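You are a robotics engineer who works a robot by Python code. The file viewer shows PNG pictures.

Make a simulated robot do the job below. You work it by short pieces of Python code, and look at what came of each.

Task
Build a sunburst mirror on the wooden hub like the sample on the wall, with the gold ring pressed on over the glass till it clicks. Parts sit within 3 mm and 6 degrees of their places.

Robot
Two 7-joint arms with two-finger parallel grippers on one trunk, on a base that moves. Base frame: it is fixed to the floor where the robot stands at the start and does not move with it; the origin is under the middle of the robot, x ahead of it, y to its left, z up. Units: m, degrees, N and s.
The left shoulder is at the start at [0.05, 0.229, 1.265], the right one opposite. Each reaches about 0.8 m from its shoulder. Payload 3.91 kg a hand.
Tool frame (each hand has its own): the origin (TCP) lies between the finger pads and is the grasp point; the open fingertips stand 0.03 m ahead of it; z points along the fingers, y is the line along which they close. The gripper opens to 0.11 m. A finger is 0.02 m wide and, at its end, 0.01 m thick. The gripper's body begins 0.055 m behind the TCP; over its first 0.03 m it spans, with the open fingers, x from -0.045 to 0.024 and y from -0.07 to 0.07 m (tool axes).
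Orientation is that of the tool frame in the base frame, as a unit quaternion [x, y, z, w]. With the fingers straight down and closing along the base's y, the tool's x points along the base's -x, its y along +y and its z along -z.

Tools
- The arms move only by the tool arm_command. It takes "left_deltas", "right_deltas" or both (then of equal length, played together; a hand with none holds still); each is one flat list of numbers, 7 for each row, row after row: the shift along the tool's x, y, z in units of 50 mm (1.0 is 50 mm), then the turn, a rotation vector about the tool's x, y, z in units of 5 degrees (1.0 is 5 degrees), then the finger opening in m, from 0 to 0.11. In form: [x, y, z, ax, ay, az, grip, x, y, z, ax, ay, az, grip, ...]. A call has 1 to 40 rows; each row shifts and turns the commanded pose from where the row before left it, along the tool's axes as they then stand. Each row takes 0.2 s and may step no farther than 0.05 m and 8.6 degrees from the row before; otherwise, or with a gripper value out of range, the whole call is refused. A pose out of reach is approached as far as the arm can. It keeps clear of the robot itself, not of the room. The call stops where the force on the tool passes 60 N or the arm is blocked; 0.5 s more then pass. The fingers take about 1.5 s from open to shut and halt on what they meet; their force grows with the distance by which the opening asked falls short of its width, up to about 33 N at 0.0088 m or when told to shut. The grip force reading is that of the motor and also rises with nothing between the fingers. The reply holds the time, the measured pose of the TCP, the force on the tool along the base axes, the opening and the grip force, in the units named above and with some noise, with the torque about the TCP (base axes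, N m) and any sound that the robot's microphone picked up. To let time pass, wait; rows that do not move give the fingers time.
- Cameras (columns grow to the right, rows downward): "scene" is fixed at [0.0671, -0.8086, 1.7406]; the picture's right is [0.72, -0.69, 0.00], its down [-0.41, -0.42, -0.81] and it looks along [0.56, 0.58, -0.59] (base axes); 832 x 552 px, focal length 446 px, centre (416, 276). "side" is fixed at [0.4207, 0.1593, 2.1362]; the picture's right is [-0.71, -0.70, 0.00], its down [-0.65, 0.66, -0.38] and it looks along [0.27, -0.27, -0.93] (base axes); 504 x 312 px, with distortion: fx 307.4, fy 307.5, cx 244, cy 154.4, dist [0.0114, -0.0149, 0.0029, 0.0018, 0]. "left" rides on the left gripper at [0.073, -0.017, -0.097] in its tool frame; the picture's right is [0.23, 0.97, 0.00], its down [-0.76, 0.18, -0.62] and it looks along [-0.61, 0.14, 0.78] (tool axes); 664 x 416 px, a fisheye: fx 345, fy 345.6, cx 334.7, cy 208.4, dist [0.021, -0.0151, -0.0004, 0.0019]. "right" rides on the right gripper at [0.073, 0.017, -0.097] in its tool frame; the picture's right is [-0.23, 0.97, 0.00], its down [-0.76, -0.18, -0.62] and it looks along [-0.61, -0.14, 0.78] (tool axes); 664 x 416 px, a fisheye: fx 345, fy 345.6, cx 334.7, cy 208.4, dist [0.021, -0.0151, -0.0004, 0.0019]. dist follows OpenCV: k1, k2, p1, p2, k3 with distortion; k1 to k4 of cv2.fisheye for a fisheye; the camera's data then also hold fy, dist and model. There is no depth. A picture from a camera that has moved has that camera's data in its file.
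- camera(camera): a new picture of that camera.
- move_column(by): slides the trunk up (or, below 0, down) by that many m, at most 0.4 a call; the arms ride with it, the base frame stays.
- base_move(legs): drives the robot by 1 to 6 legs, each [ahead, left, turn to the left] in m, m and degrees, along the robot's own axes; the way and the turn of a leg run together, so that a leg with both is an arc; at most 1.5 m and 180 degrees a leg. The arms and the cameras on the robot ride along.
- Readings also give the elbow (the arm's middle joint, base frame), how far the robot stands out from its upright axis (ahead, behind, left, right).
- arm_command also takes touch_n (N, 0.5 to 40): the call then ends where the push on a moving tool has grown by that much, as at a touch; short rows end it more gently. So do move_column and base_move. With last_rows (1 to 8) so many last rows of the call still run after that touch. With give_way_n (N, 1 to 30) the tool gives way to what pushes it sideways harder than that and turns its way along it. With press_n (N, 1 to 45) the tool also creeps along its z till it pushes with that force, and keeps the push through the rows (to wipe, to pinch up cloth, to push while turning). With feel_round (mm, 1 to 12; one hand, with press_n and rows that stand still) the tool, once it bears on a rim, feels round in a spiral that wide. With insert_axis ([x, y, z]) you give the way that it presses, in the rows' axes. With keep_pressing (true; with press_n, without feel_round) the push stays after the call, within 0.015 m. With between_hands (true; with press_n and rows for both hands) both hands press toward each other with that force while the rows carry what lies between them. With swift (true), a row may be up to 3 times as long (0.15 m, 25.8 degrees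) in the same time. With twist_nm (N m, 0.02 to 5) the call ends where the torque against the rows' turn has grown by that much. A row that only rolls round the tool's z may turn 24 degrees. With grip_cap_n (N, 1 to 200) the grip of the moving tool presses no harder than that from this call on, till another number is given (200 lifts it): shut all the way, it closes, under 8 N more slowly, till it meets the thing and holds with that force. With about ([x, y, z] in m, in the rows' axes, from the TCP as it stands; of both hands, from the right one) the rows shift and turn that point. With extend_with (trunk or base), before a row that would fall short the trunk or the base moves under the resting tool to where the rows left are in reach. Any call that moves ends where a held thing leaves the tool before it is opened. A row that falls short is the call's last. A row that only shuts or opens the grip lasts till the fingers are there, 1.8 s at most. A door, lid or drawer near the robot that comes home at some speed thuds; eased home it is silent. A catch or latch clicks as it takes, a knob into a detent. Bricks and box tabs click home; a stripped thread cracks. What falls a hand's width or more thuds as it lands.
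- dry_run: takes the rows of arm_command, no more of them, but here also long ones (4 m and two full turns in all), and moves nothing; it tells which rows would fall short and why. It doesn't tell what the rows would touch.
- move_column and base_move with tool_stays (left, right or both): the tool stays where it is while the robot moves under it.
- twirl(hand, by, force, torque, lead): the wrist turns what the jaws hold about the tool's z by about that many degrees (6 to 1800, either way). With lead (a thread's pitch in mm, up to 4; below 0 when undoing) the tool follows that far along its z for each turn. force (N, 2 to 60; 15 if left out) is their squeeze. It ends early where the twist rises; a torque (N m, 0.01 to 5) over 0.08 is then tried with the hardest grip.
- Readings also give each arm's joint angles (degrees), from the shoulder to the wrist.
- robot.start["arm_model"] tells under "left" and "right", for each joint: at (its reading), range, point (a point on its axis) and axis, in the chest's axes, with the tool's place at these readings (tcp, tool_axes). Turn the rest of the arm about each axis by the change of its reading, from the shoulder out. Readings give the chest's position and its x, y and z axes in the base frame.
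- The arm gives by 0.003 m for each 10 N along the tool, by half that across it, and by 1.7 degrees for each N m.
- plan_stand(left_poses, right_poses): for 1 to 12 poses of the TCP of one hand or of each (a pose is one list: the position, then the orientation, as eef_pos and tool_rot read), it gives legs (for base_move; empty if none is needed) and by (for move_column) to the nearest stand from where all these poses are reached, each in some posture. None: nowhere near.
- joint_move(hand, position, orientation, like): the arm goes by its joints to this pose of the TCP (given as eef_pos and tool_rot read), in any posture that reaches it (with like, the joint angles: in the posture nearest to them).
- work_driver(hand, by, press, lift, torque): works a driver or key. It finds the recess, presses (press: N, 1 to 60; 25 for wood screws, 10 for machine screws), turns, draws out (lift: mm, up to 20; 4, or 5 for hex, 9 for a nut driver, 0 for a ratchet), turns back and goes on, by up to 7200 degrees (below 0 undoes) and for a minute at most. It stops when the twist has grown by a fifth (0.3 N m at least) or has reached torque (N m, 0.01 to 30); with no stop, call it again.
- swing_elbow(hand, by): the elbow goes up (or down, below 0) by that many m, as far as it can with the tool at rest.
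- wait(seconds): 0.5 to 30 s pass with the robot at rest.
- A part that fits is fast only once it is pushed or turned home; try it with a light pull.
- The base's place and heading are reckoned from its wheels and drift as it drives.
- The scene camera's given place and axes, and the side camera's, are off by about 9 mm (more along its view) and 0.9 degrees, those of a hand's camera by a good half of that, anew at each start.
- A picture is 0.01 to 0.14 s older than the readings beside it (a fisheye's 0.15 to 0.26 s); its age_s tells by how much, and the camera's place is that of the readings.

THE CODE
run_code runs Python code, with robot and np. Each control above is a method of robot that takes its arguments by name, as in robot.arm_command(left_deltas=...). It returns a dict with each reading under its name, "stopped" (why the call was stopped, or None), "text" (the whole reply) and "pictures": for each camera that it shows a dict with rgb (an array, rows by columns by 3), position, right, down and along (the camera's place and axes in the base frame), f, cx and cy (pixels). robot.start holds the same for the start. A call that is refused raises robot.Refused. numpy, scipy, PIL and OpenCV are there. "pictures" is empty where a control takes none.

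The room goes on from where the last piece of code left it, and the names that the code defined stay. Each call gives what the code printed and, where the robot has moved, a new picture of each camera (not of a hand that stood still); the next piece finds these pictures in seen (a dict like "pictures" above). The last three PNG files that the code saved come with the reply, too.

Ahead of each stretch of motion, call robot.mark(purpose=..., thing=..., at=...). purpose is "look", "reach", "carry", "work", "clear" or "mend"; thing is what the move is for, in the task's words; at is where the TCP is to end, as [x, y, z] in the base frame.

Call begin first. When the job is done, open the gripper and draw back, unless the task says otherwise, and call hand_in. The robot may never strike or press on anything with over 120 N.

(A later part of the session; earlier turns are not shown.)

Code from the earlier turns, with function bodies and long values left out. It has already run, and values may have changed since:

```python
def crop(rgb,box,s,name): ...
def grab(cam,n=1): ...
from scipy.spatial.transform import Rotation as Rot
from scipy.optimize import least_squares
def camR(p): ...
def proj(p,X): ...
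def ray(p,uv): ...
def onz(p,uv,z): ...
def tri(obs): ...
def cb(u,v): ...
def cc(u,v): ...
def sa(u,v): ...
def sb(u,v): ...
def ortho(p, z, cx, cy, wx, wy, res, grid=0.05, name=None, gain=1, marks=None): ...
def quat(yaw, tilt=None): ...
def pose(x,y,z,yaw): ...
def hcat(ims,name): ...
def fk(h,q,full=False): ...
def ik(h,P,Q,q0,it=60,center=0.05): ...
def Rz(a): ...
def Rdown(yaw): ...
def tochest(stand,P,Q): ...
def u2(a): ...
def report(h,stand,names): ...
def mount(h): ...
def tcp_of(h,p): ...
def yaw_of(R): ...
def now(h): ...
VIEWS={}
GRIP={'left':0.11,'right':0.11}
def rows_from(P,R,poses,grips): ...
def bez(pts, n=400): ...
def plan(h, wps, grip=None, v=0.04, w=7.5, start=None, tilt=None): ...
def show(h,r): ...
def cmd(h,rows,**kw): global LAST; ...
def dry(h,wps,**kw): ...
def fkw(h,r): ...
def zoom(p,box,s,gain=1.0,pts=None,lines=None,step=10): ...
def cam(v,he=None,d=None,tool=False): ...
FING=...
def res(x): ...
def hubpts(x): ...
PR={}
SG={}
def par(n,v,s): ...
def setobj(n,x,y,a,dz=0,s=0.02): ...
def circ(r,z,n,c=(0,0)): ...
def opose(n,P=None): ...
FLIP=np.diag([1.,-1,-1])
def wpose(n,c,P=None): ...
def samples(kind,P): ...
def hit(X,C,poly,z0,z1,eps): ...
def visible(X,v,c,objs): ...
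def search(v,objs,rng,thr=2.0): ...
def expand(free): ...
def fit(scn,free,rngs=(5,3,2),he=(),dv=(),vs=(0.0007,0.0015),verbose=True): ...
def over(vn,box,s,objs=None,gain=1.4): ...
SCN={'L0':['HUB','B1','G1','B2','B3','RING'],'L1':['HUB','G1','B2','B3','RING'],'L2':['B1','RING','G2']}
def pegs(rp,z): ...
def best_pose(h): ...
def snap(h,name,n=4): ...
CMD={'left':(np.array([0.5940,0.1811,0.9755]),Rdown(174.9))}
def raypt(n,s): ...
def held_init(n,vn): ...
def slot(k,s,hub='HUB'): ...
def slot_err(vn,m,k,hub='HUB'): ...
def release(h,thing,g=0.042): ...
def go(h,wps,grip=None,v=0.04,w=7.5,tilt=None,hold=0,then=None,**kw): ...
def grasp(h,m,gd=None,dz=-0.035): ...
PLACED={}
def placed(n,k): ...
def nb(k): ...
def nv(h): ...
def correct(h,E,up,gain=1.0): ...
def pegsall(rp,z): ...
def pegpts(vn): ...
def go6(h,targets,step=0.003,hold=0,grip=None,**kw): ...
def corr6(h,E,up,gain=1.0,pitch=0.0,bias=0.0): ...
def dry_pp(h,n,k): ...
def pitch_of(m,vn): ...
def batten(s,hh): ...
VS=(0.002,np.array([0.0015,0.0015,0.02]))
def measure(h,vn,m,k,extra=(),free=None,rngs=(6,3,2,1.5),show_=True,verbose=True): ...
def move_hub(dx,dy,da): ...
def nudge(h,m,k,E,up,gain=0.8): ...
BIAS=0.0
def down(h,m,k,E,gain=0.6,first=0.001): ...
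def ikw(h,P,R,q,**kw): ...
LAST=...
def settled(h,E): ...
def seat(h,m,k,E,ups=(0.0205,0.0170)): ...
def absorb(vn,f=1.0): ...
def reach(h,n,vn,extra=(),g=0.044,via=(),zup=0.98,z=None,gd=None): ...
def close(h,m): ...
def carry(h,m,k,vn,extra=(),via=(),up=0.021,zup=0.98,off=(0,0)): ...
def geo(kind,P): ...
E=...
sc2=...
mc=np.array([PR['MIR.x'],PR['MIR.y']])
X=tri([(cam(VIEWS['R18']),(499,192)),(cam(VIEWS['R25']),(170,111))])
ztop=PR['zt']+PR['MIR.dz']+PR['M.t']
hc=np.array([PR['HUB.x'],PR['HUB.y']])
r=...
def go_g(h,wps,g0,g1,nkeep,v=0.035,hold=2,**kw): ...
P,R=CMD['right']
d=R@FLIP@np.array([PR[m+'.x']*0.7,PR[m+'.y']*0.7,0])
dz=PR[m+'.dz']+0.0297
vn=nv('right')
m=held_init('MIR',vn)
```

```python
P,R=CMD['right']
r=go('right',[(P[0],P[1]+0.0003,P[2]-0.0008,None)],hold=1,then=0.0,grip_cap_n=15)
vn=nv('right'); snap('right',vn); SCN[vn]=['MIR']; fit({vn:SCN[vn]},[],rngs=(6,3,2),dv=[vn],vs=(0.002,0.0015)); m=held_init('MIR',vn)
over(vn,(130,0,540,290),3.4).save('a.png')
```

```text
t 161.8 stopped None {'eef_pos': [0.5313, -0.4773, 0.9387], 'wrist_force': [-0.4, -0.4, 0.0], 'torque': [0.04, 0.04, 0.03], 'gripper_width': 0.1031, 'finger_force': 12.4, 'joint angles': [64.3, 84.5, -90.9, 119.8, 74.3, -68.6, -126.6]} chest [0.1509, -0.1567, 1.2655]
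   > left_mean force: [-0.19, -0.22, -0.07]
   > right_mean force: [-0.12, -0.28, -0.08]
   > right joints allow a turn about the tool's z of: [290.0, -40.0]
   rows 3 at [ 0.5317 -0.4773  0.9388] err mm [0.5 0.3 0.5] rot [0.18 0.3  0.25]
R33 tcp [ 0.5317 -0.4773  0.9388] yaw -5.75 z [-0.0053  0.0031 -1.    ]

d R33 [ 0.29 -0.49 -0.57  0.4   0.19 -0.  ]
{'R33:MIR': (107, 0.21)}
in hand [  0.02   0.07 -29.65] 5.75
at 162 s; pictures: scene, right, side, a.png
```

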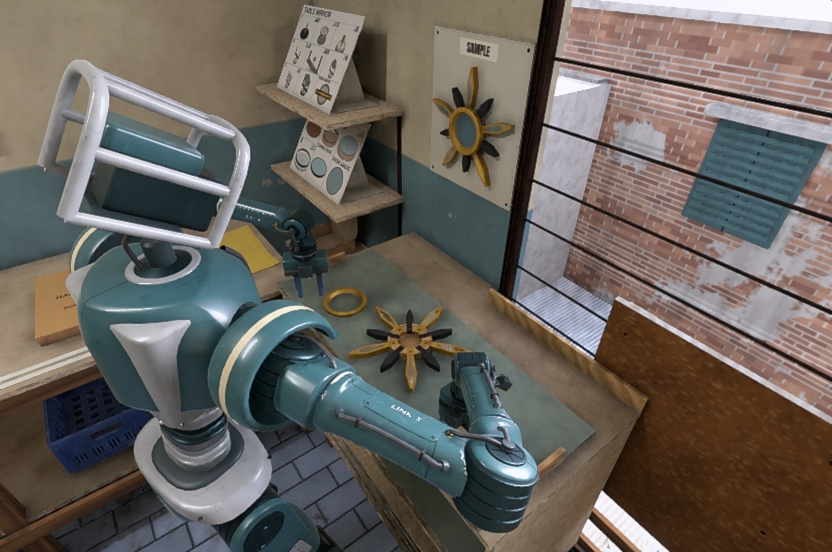

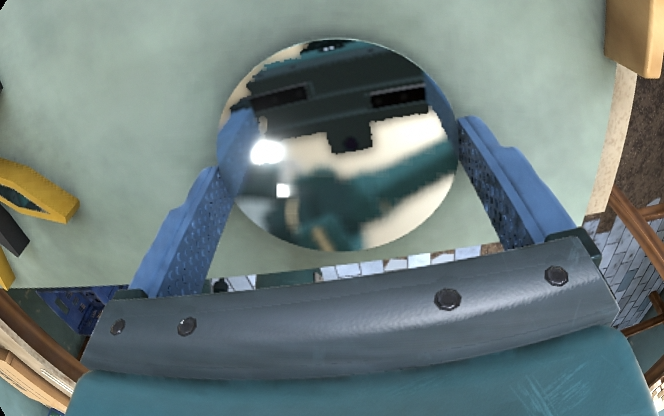

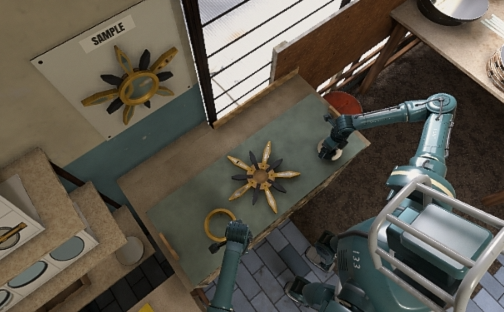

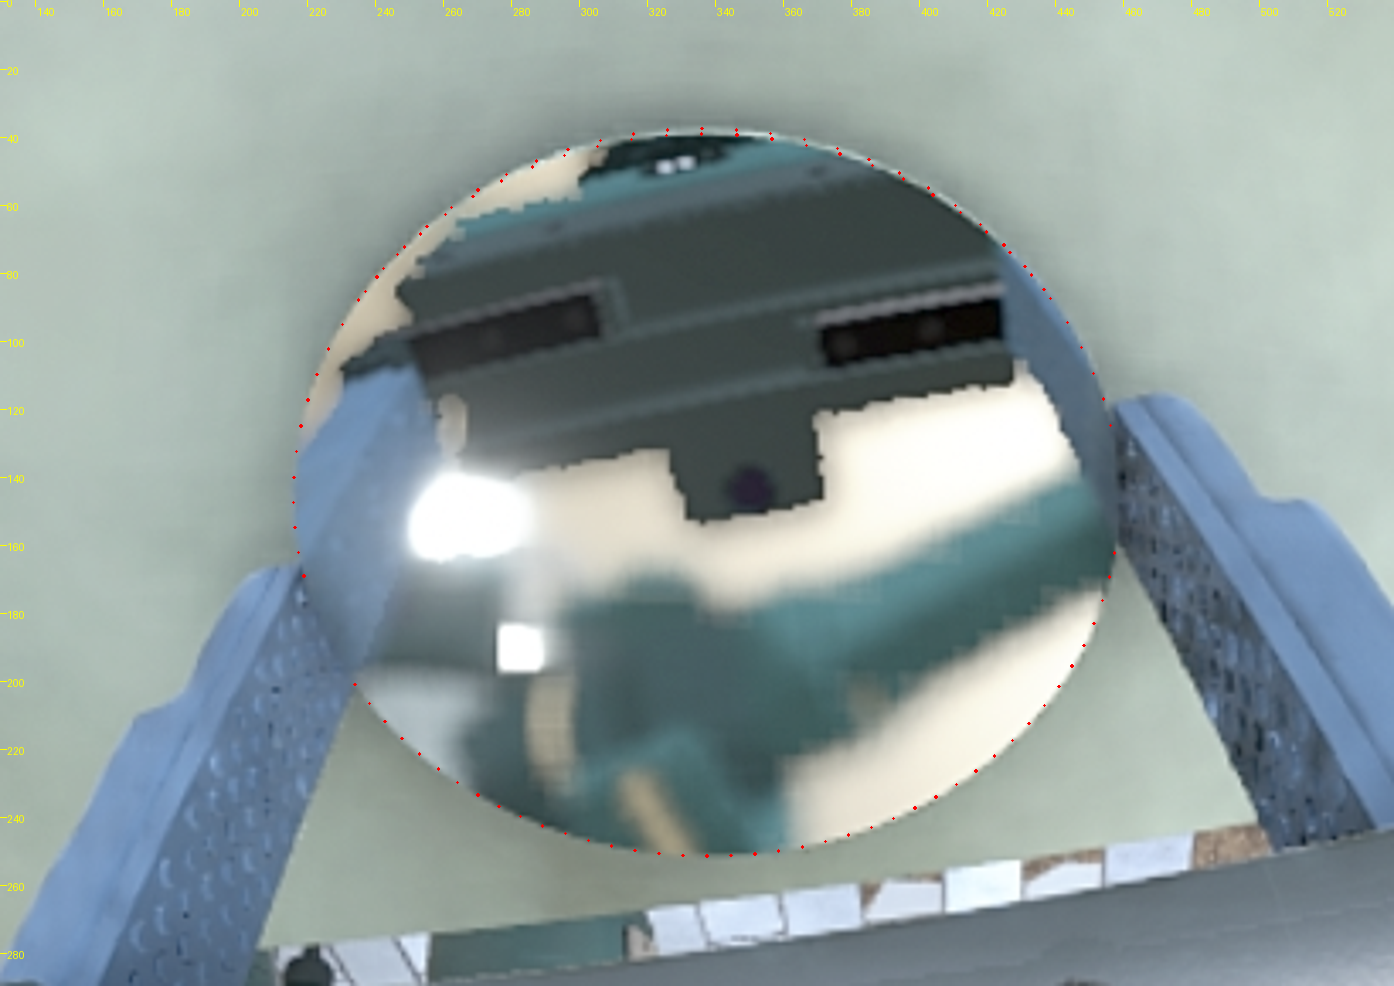

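```python
hc=np.array([PR['HUB.x'],PR['HUB.y']]); P=CMD['right'][0]
robot.mark(purpose='carry',thing='glass',at=[*hc,0.9425])
r=go('right',[(P[0],P[1],0.975,None),(*hc,0.975,None),(*hc,0.954,None)],v=0.025,hold=3)
SG[m+'.dz']=0.001; SG[m+'.rx']=0.01; SG[m+'.ry']=0.03
def mdisc(h,vn,m,z0,rngs=(8,4,2,1.5),box=(120,0,560,300)):
    if vn not in VIEWS: snap(h,vn)
    SCN[vn]=['HUB',m,*PLACED.values(),*EXTRA]
    fit({vn:SCN[vn]},[m+'.x',m+'.y',m+'.dz',m+'.rx',m+'.ry',*PLACED.values()],rngs=rngs,dv=[vn],vs=VS,verbose=False)
    c=cam(VIEWS[vn]); t,R=wpose(m,c); e=t-opose('HUB')[0]-[0,0,z0]
    print(vn,'d',(VIEWS[vn]['d']*1000).round(1),'in hand',[round(PR[m+k]*1000,2) for k in ('.x','.y','.dz')],'vs seat mm',(e*1000).round(2),'normal deg',np.degrees(R[:2,2]).round(2))
    over(vn,box,3.4).save('a.png'); return e,0,np.eye(3),t,vn
EXTRA=[]
E=mdisc('right',nv('right'),m,PR['H.hb'])
```

```text
t 165.9 stopped None {'eef_pos': [0.6589, -0.1812, 0.9537], 'wrist_force': [0.5, -0.2, -0.4], 'torque': [0.0, -0.02, -0.01], 'gripper_width': 0.1031, 'finger_force': 12.9, 'joint angles': [74.2, 26.5, -89.0, 84.1, 76.8, -82.6, -106.5]} chest [0.1509, -0.1567, 1.2657]
   > left_mean force: [0.07, 0.04, 0.2]
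   > right_mean force: [0.21, -0.06, -0.81]
   > right joints allow a turn about the tool's z of: [300.0, -60.0]
   rows 20 at [ 0.6591 -0.181   0.9547] err mm [-0.9 -0.   0.7] rot [0.16 0.3  0.25]
R34 tcp [ 0.6591 -0.181   0.9547] yaw -5.74 z [-0.0053  0.0029 -1.    ]
R34 d [-0.5  0.6 -0.4  0.8  0.1 -0.2] in hand [np.float64(0.21), np.float64(-0.03), np.float64(-29.48)] vs seat mm [-1.35  0.66 15.66] normal deg [ 0.09 -0.1 ]
at 166 s; pictures: scene, right, side, a.png
```

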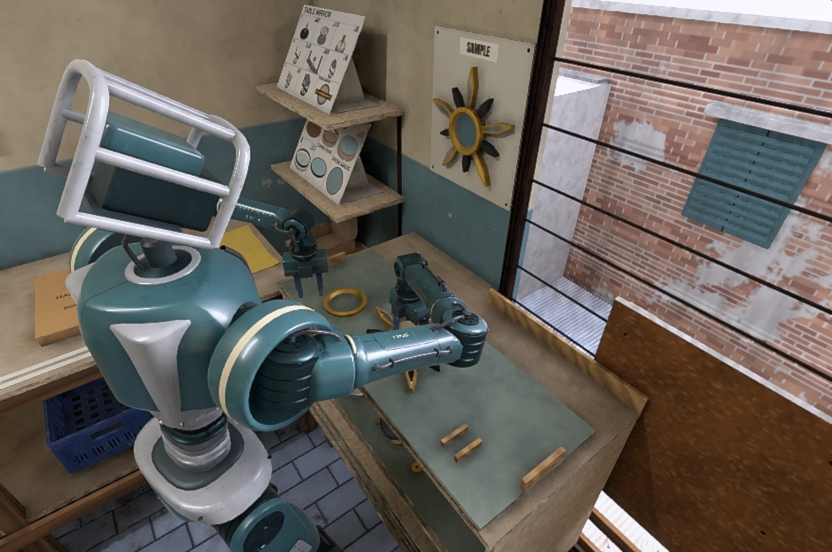

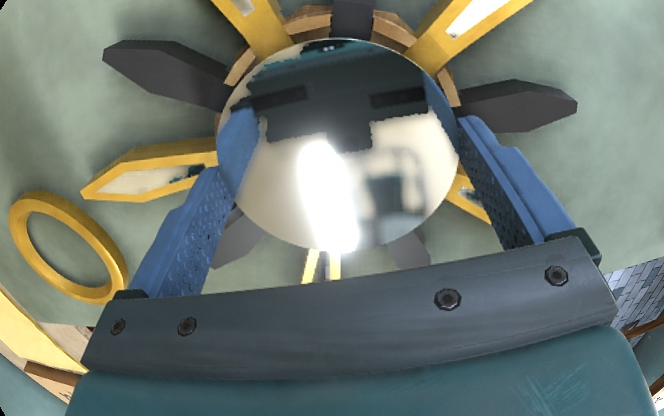

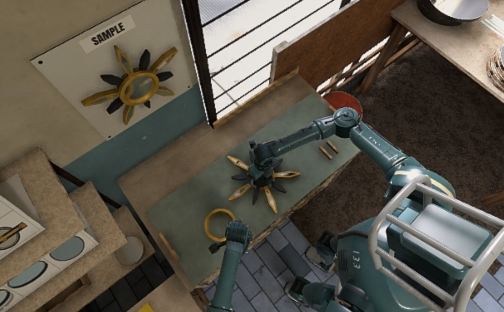

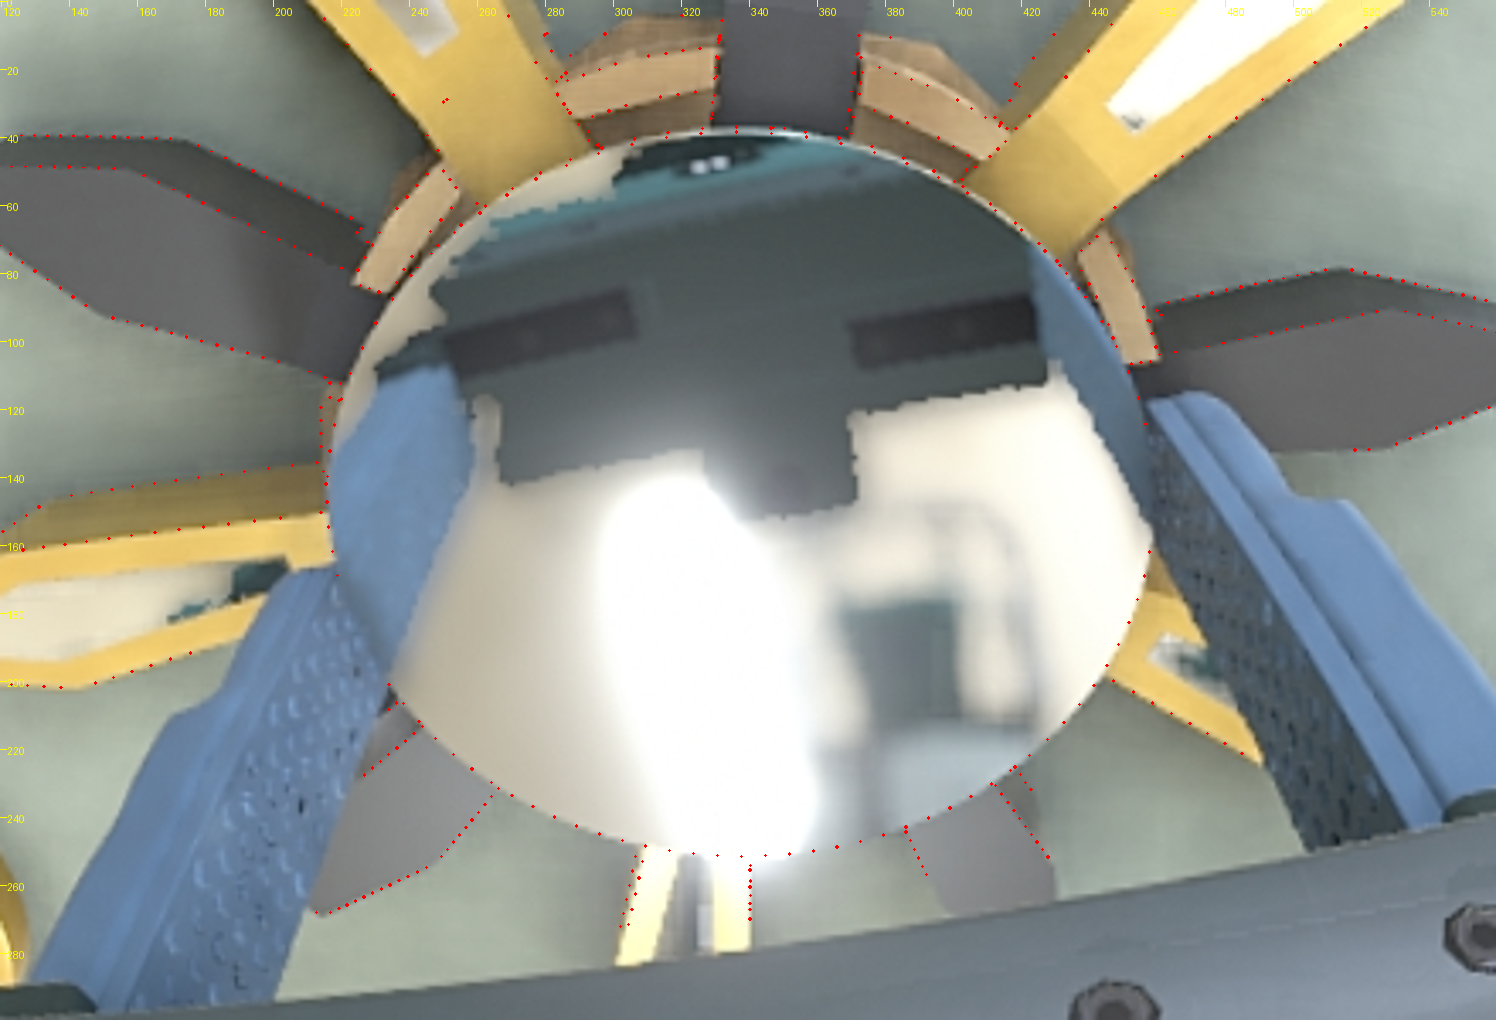

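```python
go6('right',[corr6('right',E,0.013,gain=0.7),corr6('right',E,0.0065,gain=0.7)],step=0.003,hold=2)
E=mdisc('right',nv('right'),m,PR['H.hb'])
```

```text
t 167.2 stopped None {'eef_pos': [0.6603, -0.1803, 0.9438], 'wrist_force': [1.2, 0.4, -1.1], 'torque': [0.02, 0.04, 0.04], 'gripper_width': 0.1031, 'finger_force': 12.7, 'joint angles': [73.2, 26.0, -89.3, 83.0, 76.0, -81.6, -107.0]} chest [0.151, -0.1566, 1.2657]
   > left_mean force: [-0.12, 0.41, 0.07]
   > right_mean force: [-0.19, -0.48, -0.58]
   > right joints allow a turn about the tool's z of: [310.0, -60.0]
   rows 6 at [ 0.6601 -0.1801  0.9443] err mm [-0.8  1.3 -0.6] rot [0.12 0.27 0.3 ]
R35 tcp [ 0.6601 -0.1801  0.9443] yaw -5.7 z [-0.0047  0.0021 -1.    ]
R35 d [-1.   0.1 -0.5  0.3  1.  -1.5] in hand [np.float64(0.22), np.float64(-0.06), np.float64(-29.41)] vs seat mm [-0.81  0.93  5.28] normal deg [ 0.04 -0.11]
at 167 s; pictures: scene, right, side, a.png
```

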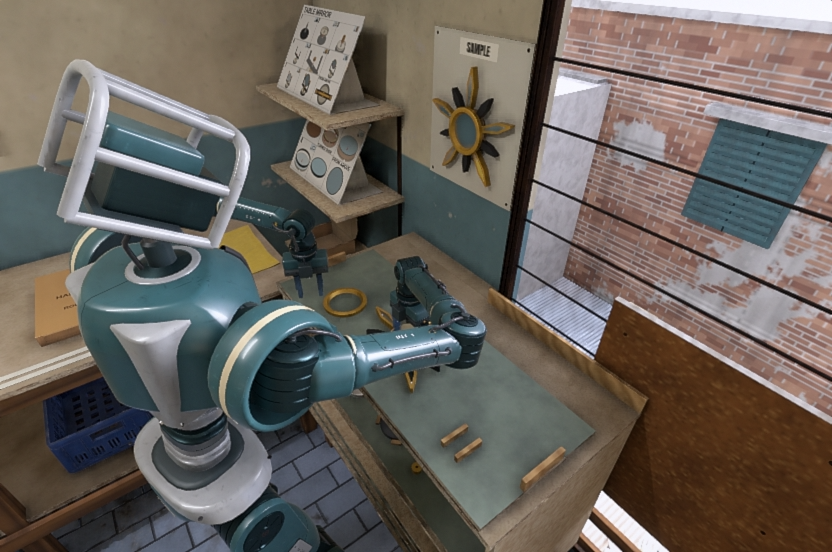

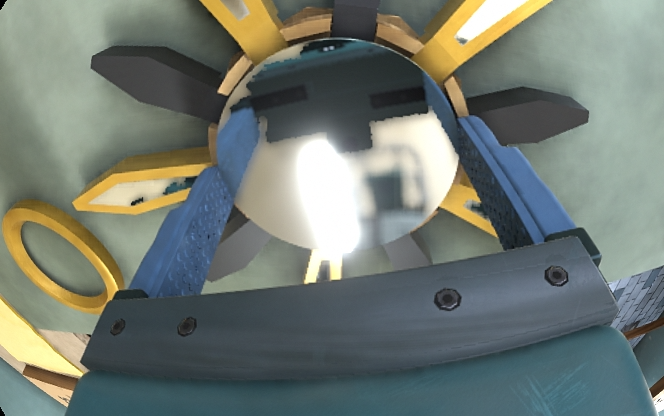

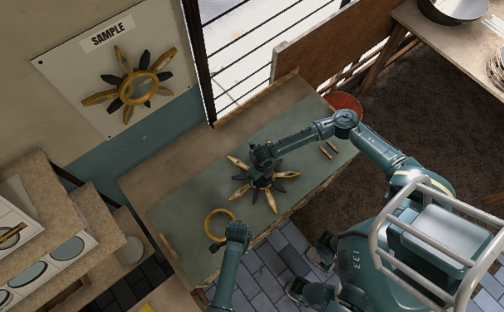

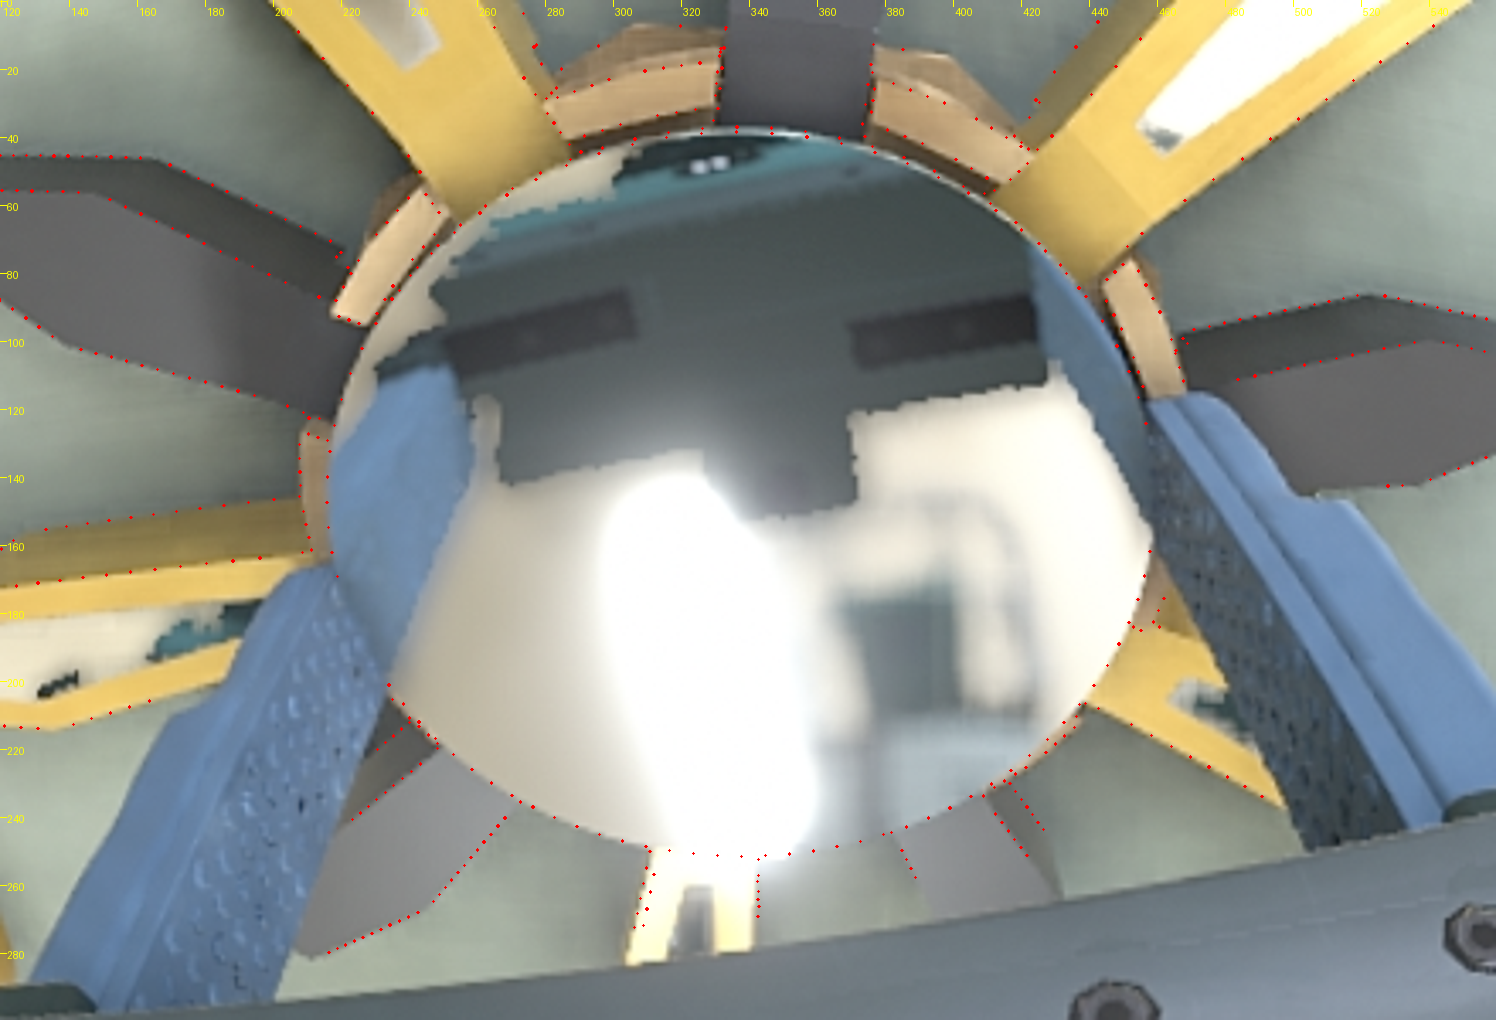

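```python
go6('right',[corr6('right',E,0.005,gain=0.75),corr6('right',E,0.0025,gain=0.75)],step=0.001,hold=2,touch_n=2.0)
E=mdisc('right',nv('right'),m,PR['H.hb'],rngs=(4,2,1.5))
```

```text
t 168.6 stopped stopped in row 4 (right hand): the force on the tool changed by as much as was asked; the commanded pose now lies on the row's line, as far along as the tool got {'eef_pos': [0.6609, -0.1817, 0.9437], 'wrist_force': [0.2, 0.5, -0.1], 'torque': [-0.02, -0.02, -0.02], 'gripper_width': 0.1031, 'finger_force': 12.7, 'joint angles': [73.2, 26.1, -89.3, 82.8, 76.0, -81.5, -107.2]} chest [0.1509, -0.1567, 1.2657]
   > right joints allow a turn about the tool's z of: [310.0, -60.0]
   > stopped in row 4 (right hand): the force on the tool changed by as much as was asked; the commanded pose now lies on the row's line, as far along as the tool got
   rows 6 at [ 0.6611 -0.1813  0.9438] err mm [-0.5  0.8  1.8] rot [0.12 0.24 0.26]
R36 tcp [ 0.6611 -0.1813  0.9438] yaw -5.74 z [-0.0042  0.0022 -1.    ]
R36 d [-0.9  0.3 -1.1 -0.1  1.2 -1. ] in hand [np.float64(0.23), np.float64(-0.18), np.float64(-29.33)] vs seat mm [ 0.15 -0.22  4.29] normal deg [-0.21 -0.26]
at 169 s; pictures: scene, side, a.png
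```

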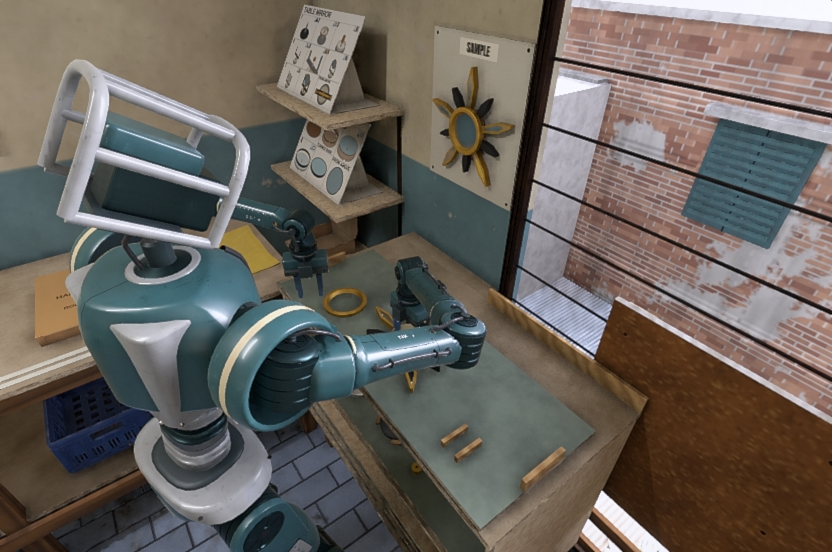

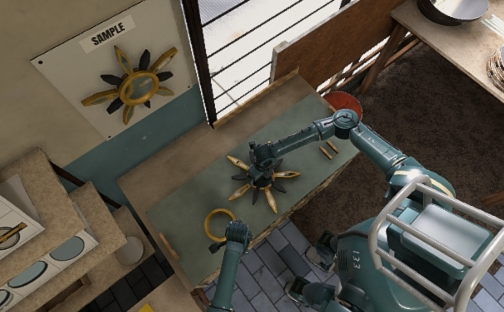

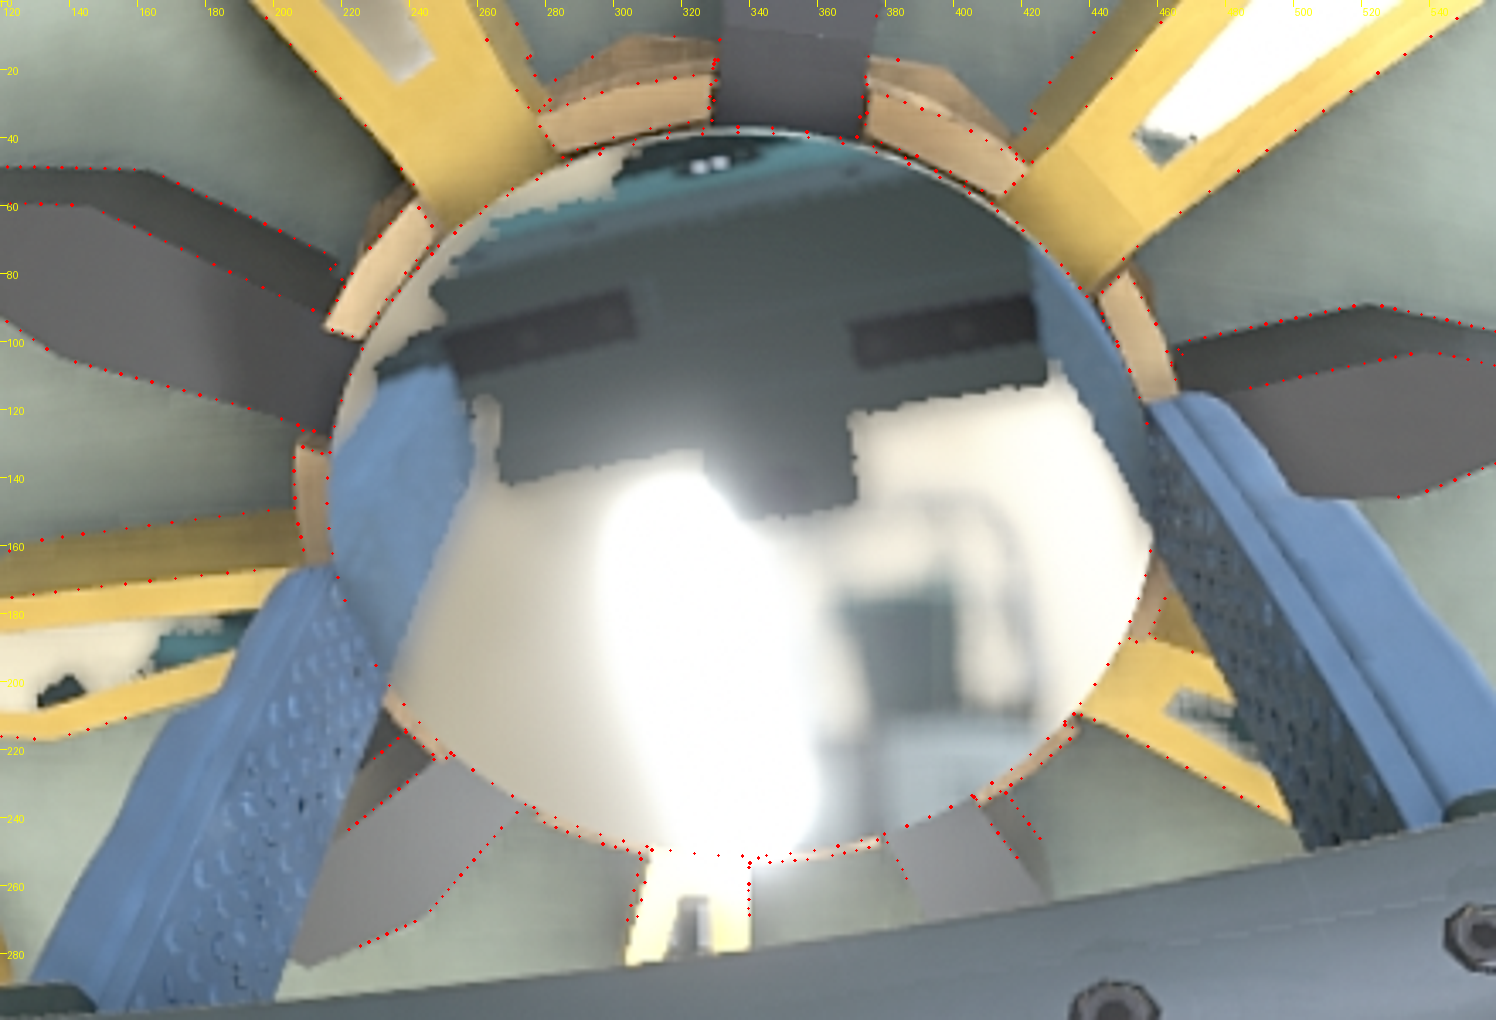

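```python
P=CMD['right'][0]
robot.mark(purpose='clear',thing='glass',at=[0.56,-0.45,1.03])
cmd('right',[0,0,0,0,0,0,0.108]*3)
vn=nv('right'); snap('right',vn)
setobj('MIRp',PR['HUB.x'],PR['HUB.y'],0,dz=PR['H.hb'],s=0.003)
SCN[vn]=['HUB','MIRp',*PLACED.values()]
fit({vn:SCN[vn]},['MIRp.x','MIRp.y','MIRp.dz','MIRp.rx','MIRp.ry'],rngs=(6,3,2,1.5),dv=[vn],vs=VS)
print((opose('MIRp')[0]-opose('HUB')[0])*1000)
over(vn,(180,0,500,280),4.5).save('a.png'); zoom(VIEWS[vn],(180,0,500,280),4.5,1.2,step=20).save('b.png')
```

```text
t 169.3 stopped None {'eef_pos': [0.6609, -0.1817, 0.9437], 'wrist_force': [0.2, -0.6, -0.2], 'torque': [0.01, 0.03, 0.01], 'gripper_width': 0.1079, 'finger_force': 0.1, 'joint angles': [73.2, 26.1, -89.3, 82.8, 76.0, -81.5, -107.2]} chest [0.1509, -0.1567, 1.2657]
   > left_mean force: [-0.09, 0.01, 0.21]
   > right_mean force: [0.1, -0.17, 0.2]
   > right joints allow a turn about the tool's z of: [310.0, -60.0]
R37 tcp [ 0.6611 -0.1813  0.9438] yaw -5.74 z [-0.0042  0.0021 -1.    ]
MIRp.x=660.35(0.08)  MIRp.y=-181.26(0.10)  MIRp.dz=18.34(0.20)  MIRp.rx=1.67(0.26)  MIRp.ry=0.50(0.30)
d R37 [-0.96  0.28 -1.06  0.23  0.77 -0.92]
{'R37:HUB': (200, 0.16), 'R37:MIRp': (91, 0.47), 'R37:B1p': (87, 0.1), 'R37:G1p': (72, 0.17), 'R37:B2p': (43, 0.2), 'R37:G2p': (13, 0.4), 'R37:B3p': (20, 0.13), 'R37:B4p': (8, 0.47), 'R37:B5p': (66, 0.09), 'R37:G3p': (25, 0.07), 'R37:G4p': (14, 0.06), 'R37:G5p': (16, 0.07)}
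[ 0.3278 -0.3191 18.3368]
at 169 s; pictures: scene, right, side, a.png, b.png
```

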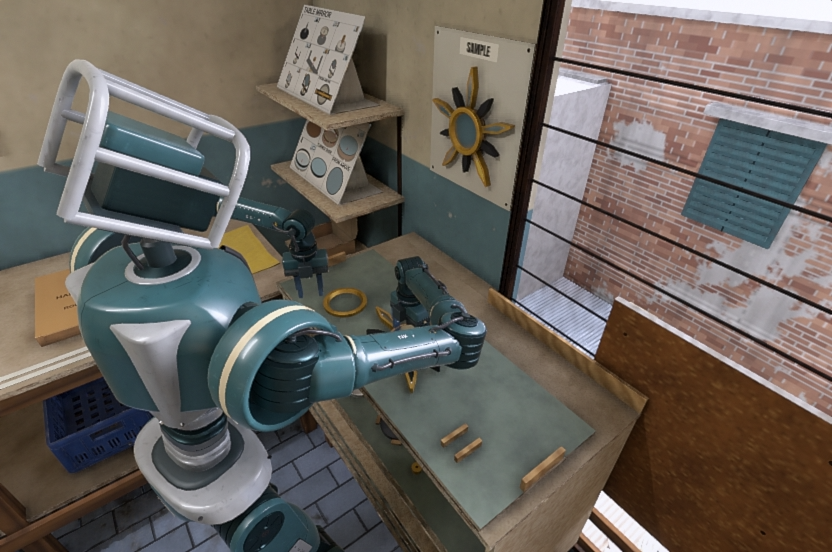

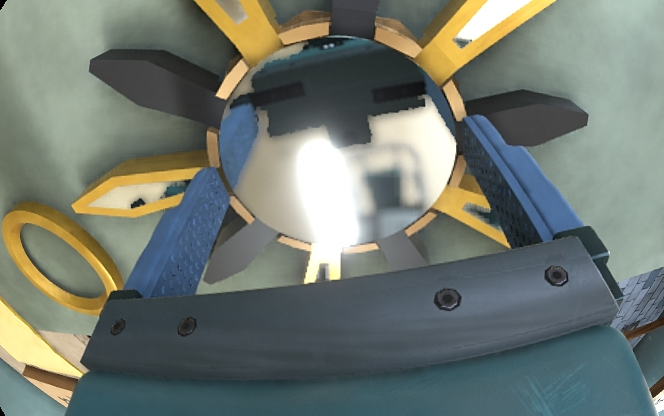

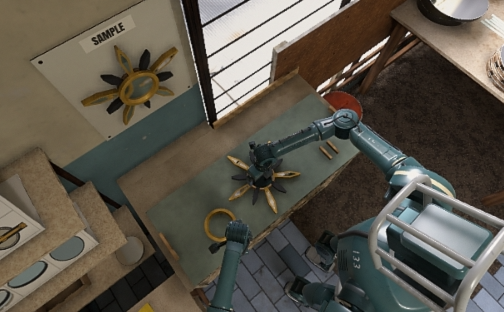

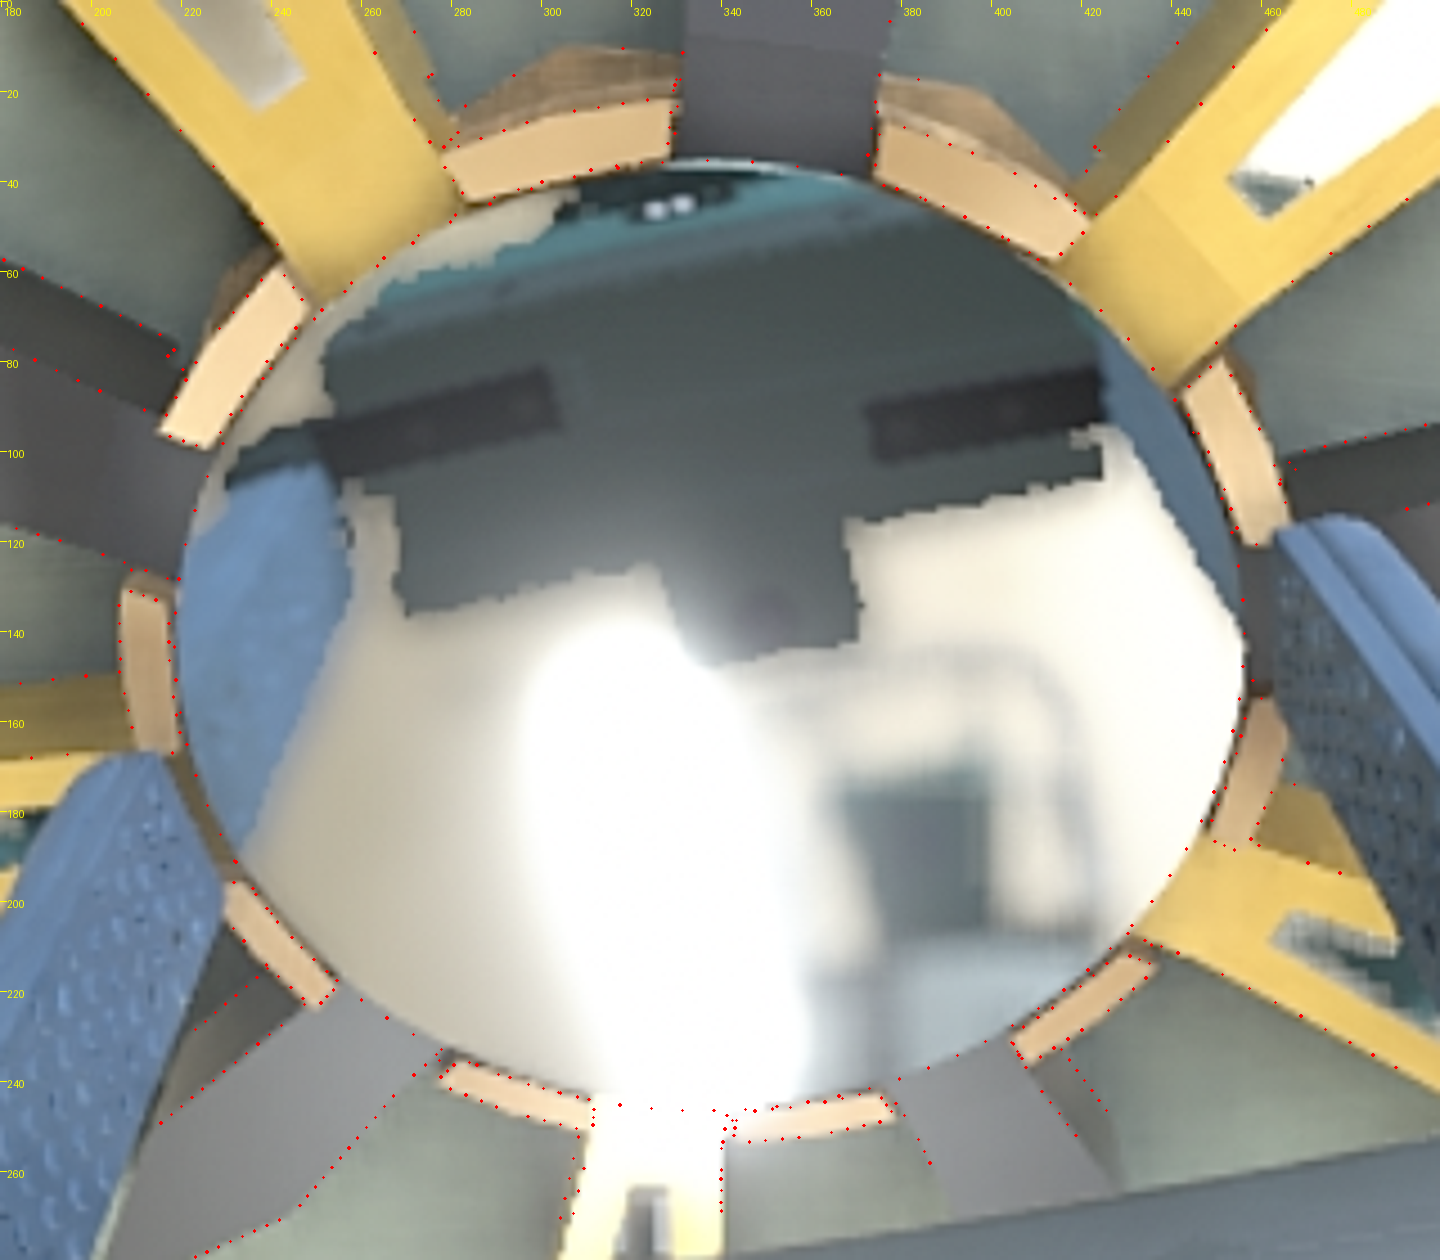

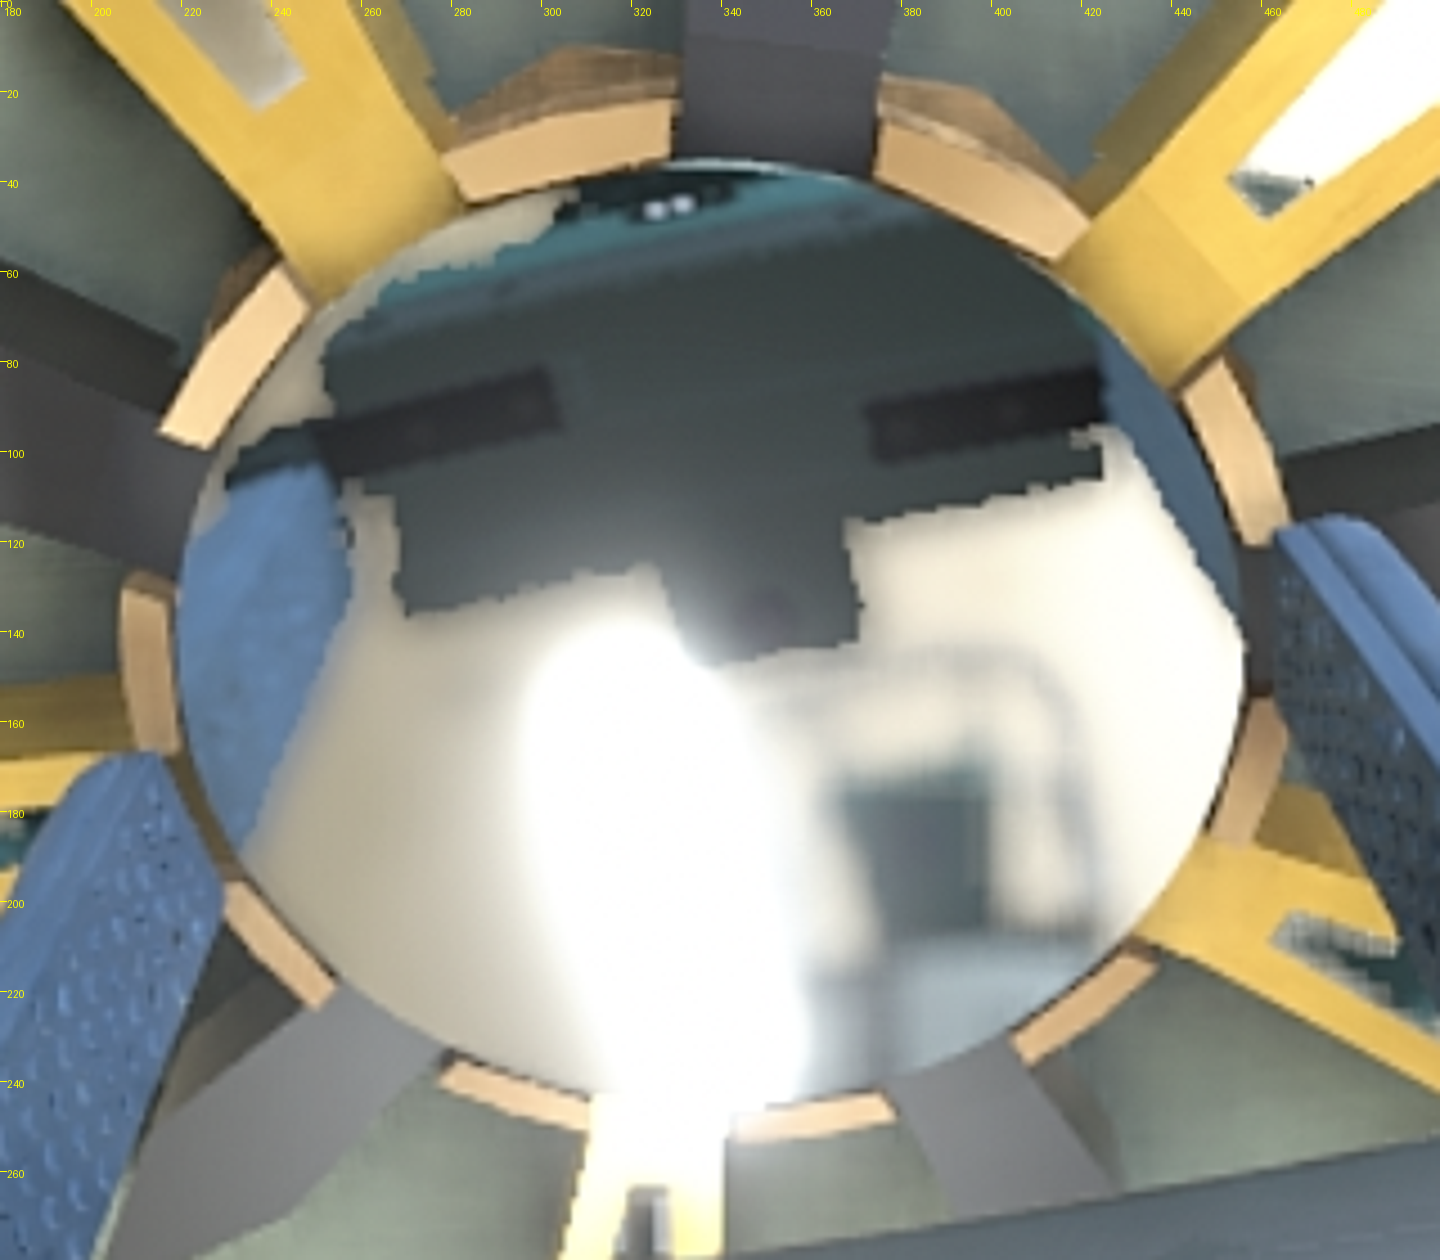

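```python
rc=np.array([PR['RING.x'],PR['RING.y']]); hc=np.array([PR['HUB.x'],PR['HUB.y']]); phi=np.degrees(PR['HUB.a'])+126; yw=phi-90
g=rc+0.055*u2(phi); gh=hc+0.055*u2(phi); print(rc,g,gh,yw)
CMD['left']=best_pose('left'); print(CMD['left'][0])
def both(wl,wr,gl,gr,hold=2,vl=0.035,vr=0.04,**kw):
    rl,el=plan('left',wl,gl,vl,start=CMD['left']); rr,er=plan('right',wr,gr,vr,start=CMD['right'])
    n=max(len(rl),len(rr))//7+hold
    rl+=[0,0,0,0,0,0,gl]*(n-len(rl)//7); rr+=[0,0,0,0,0,0,gr]*(n-len(rr)//7)
    global LAST
    LAST=robot.arm_command(left_deltas=rl,right_deltas=rr,**kw); GRIP.update(left=gl,right=gr); CMD.update(left=el,right=er); show('left',LAST); show('right',LAST)
P=CMD['right'][0]
robot.mark(purpose='reach',thing='gold ring',at=[*g,PR['zt']+0.032])
both([(*g,0.98,yw),(*g,PR['zt']+0.040,yw)],[(P[0],P[1],0.995,None),(0.55,-0.45,1.04,None)],0.0425,0.108,vl=0.02)
vn=nv('left'); snap('left',vn); SCN[vn]=['RING','G1p','B1p','B2p','G2p','HUB']
fit({vn:SCN[vn]},['RING.x','RING.y'],rngs=(10,6,3,2),dv=[vn],vs=(0.002,0.002)); m=held_init('RING',vn)
over(vn,(200,0,664,330),3.2).save('a.png')
r=dry('left',[(*g,0.97,yw),(*gh,0.97,yw),(*gh,0.94,yw),(*gh,0.97,yw),(*hc,0.97,yw),(*hc,0.935,yw)],start=CMD['left'])
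```

```text
[0.6372 0.0741] [0.5962 0.1107] [ 0.619  -0.1443] 48.17666372001378
[0.5313 0.0766 1.0104]
t 171.8 stopped None {'eef_pos': [0.5967, 0.1126, 0.9301], 'wrist_force': [0.1, -0.3, 0.0], 'torque': [-0.02, 0.03, 0.04], 'gripper_width': 0.0425, 'finger_force': 0.0, 'joint angles': [77.4, 39.6, -98.2, 90.7, -100.4, 74.1, 92.1]} chest [0.1509, -0.1566, 1.265]
   > left_mean force: [0.25, -0.02, -0.18]
   > right_mean force: [-0.37, -0.17, 0.26]
   > left joints allow a turn about the tool's z of: [260.0, -80.0]
   > right joints allow a turn about the tool's z of: [290.0, -40.0]
t 171.8 stopped None {'eef_pos': [0.5513, -0.4504, 1.0392], 'wrist_force': [0.2, 0.1, -0.4], 'torque': [-0.02, -0.01, -0.02], 'gripper_width': 0.1079, 'finger_force': 0.0, 'joint angles': [76.2, 82.9, -82.6, 123.2, 85.4, -85.7, -124.6]} chest [0.1509, -0.1566, 1.265]
   > left_mean force: [0.25, -0.02, -0.18]
   > right_mean force: [-0.37, -0.17, 0.26]
   > left joints allow a turn about the tool's z of: [260.0, -80.0]
   > right joints allow a turn about the tool's z of: [290.0, -40.0]
L44 tcp [0.5958 0.1123 0.9314] yaw 48.2 z [ 0.0003  0.0016 -1.    ]
RING.x=636.93(0.23)  RING.y=74.88(0.34)
d L44 [-0.53 -0.4  -1.21 -0.05  0.7   1.1 ]
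{'L44:RING': (171, 0.17), 'L44:G1p': (50, 0.12), 'L44:B1p': (65, 0.2)}
in hand [  0.01 -55.79 -39.32] -48.41
7 every row is in reach
at 172 s; pictures: scene, right, left, side, a.png
```

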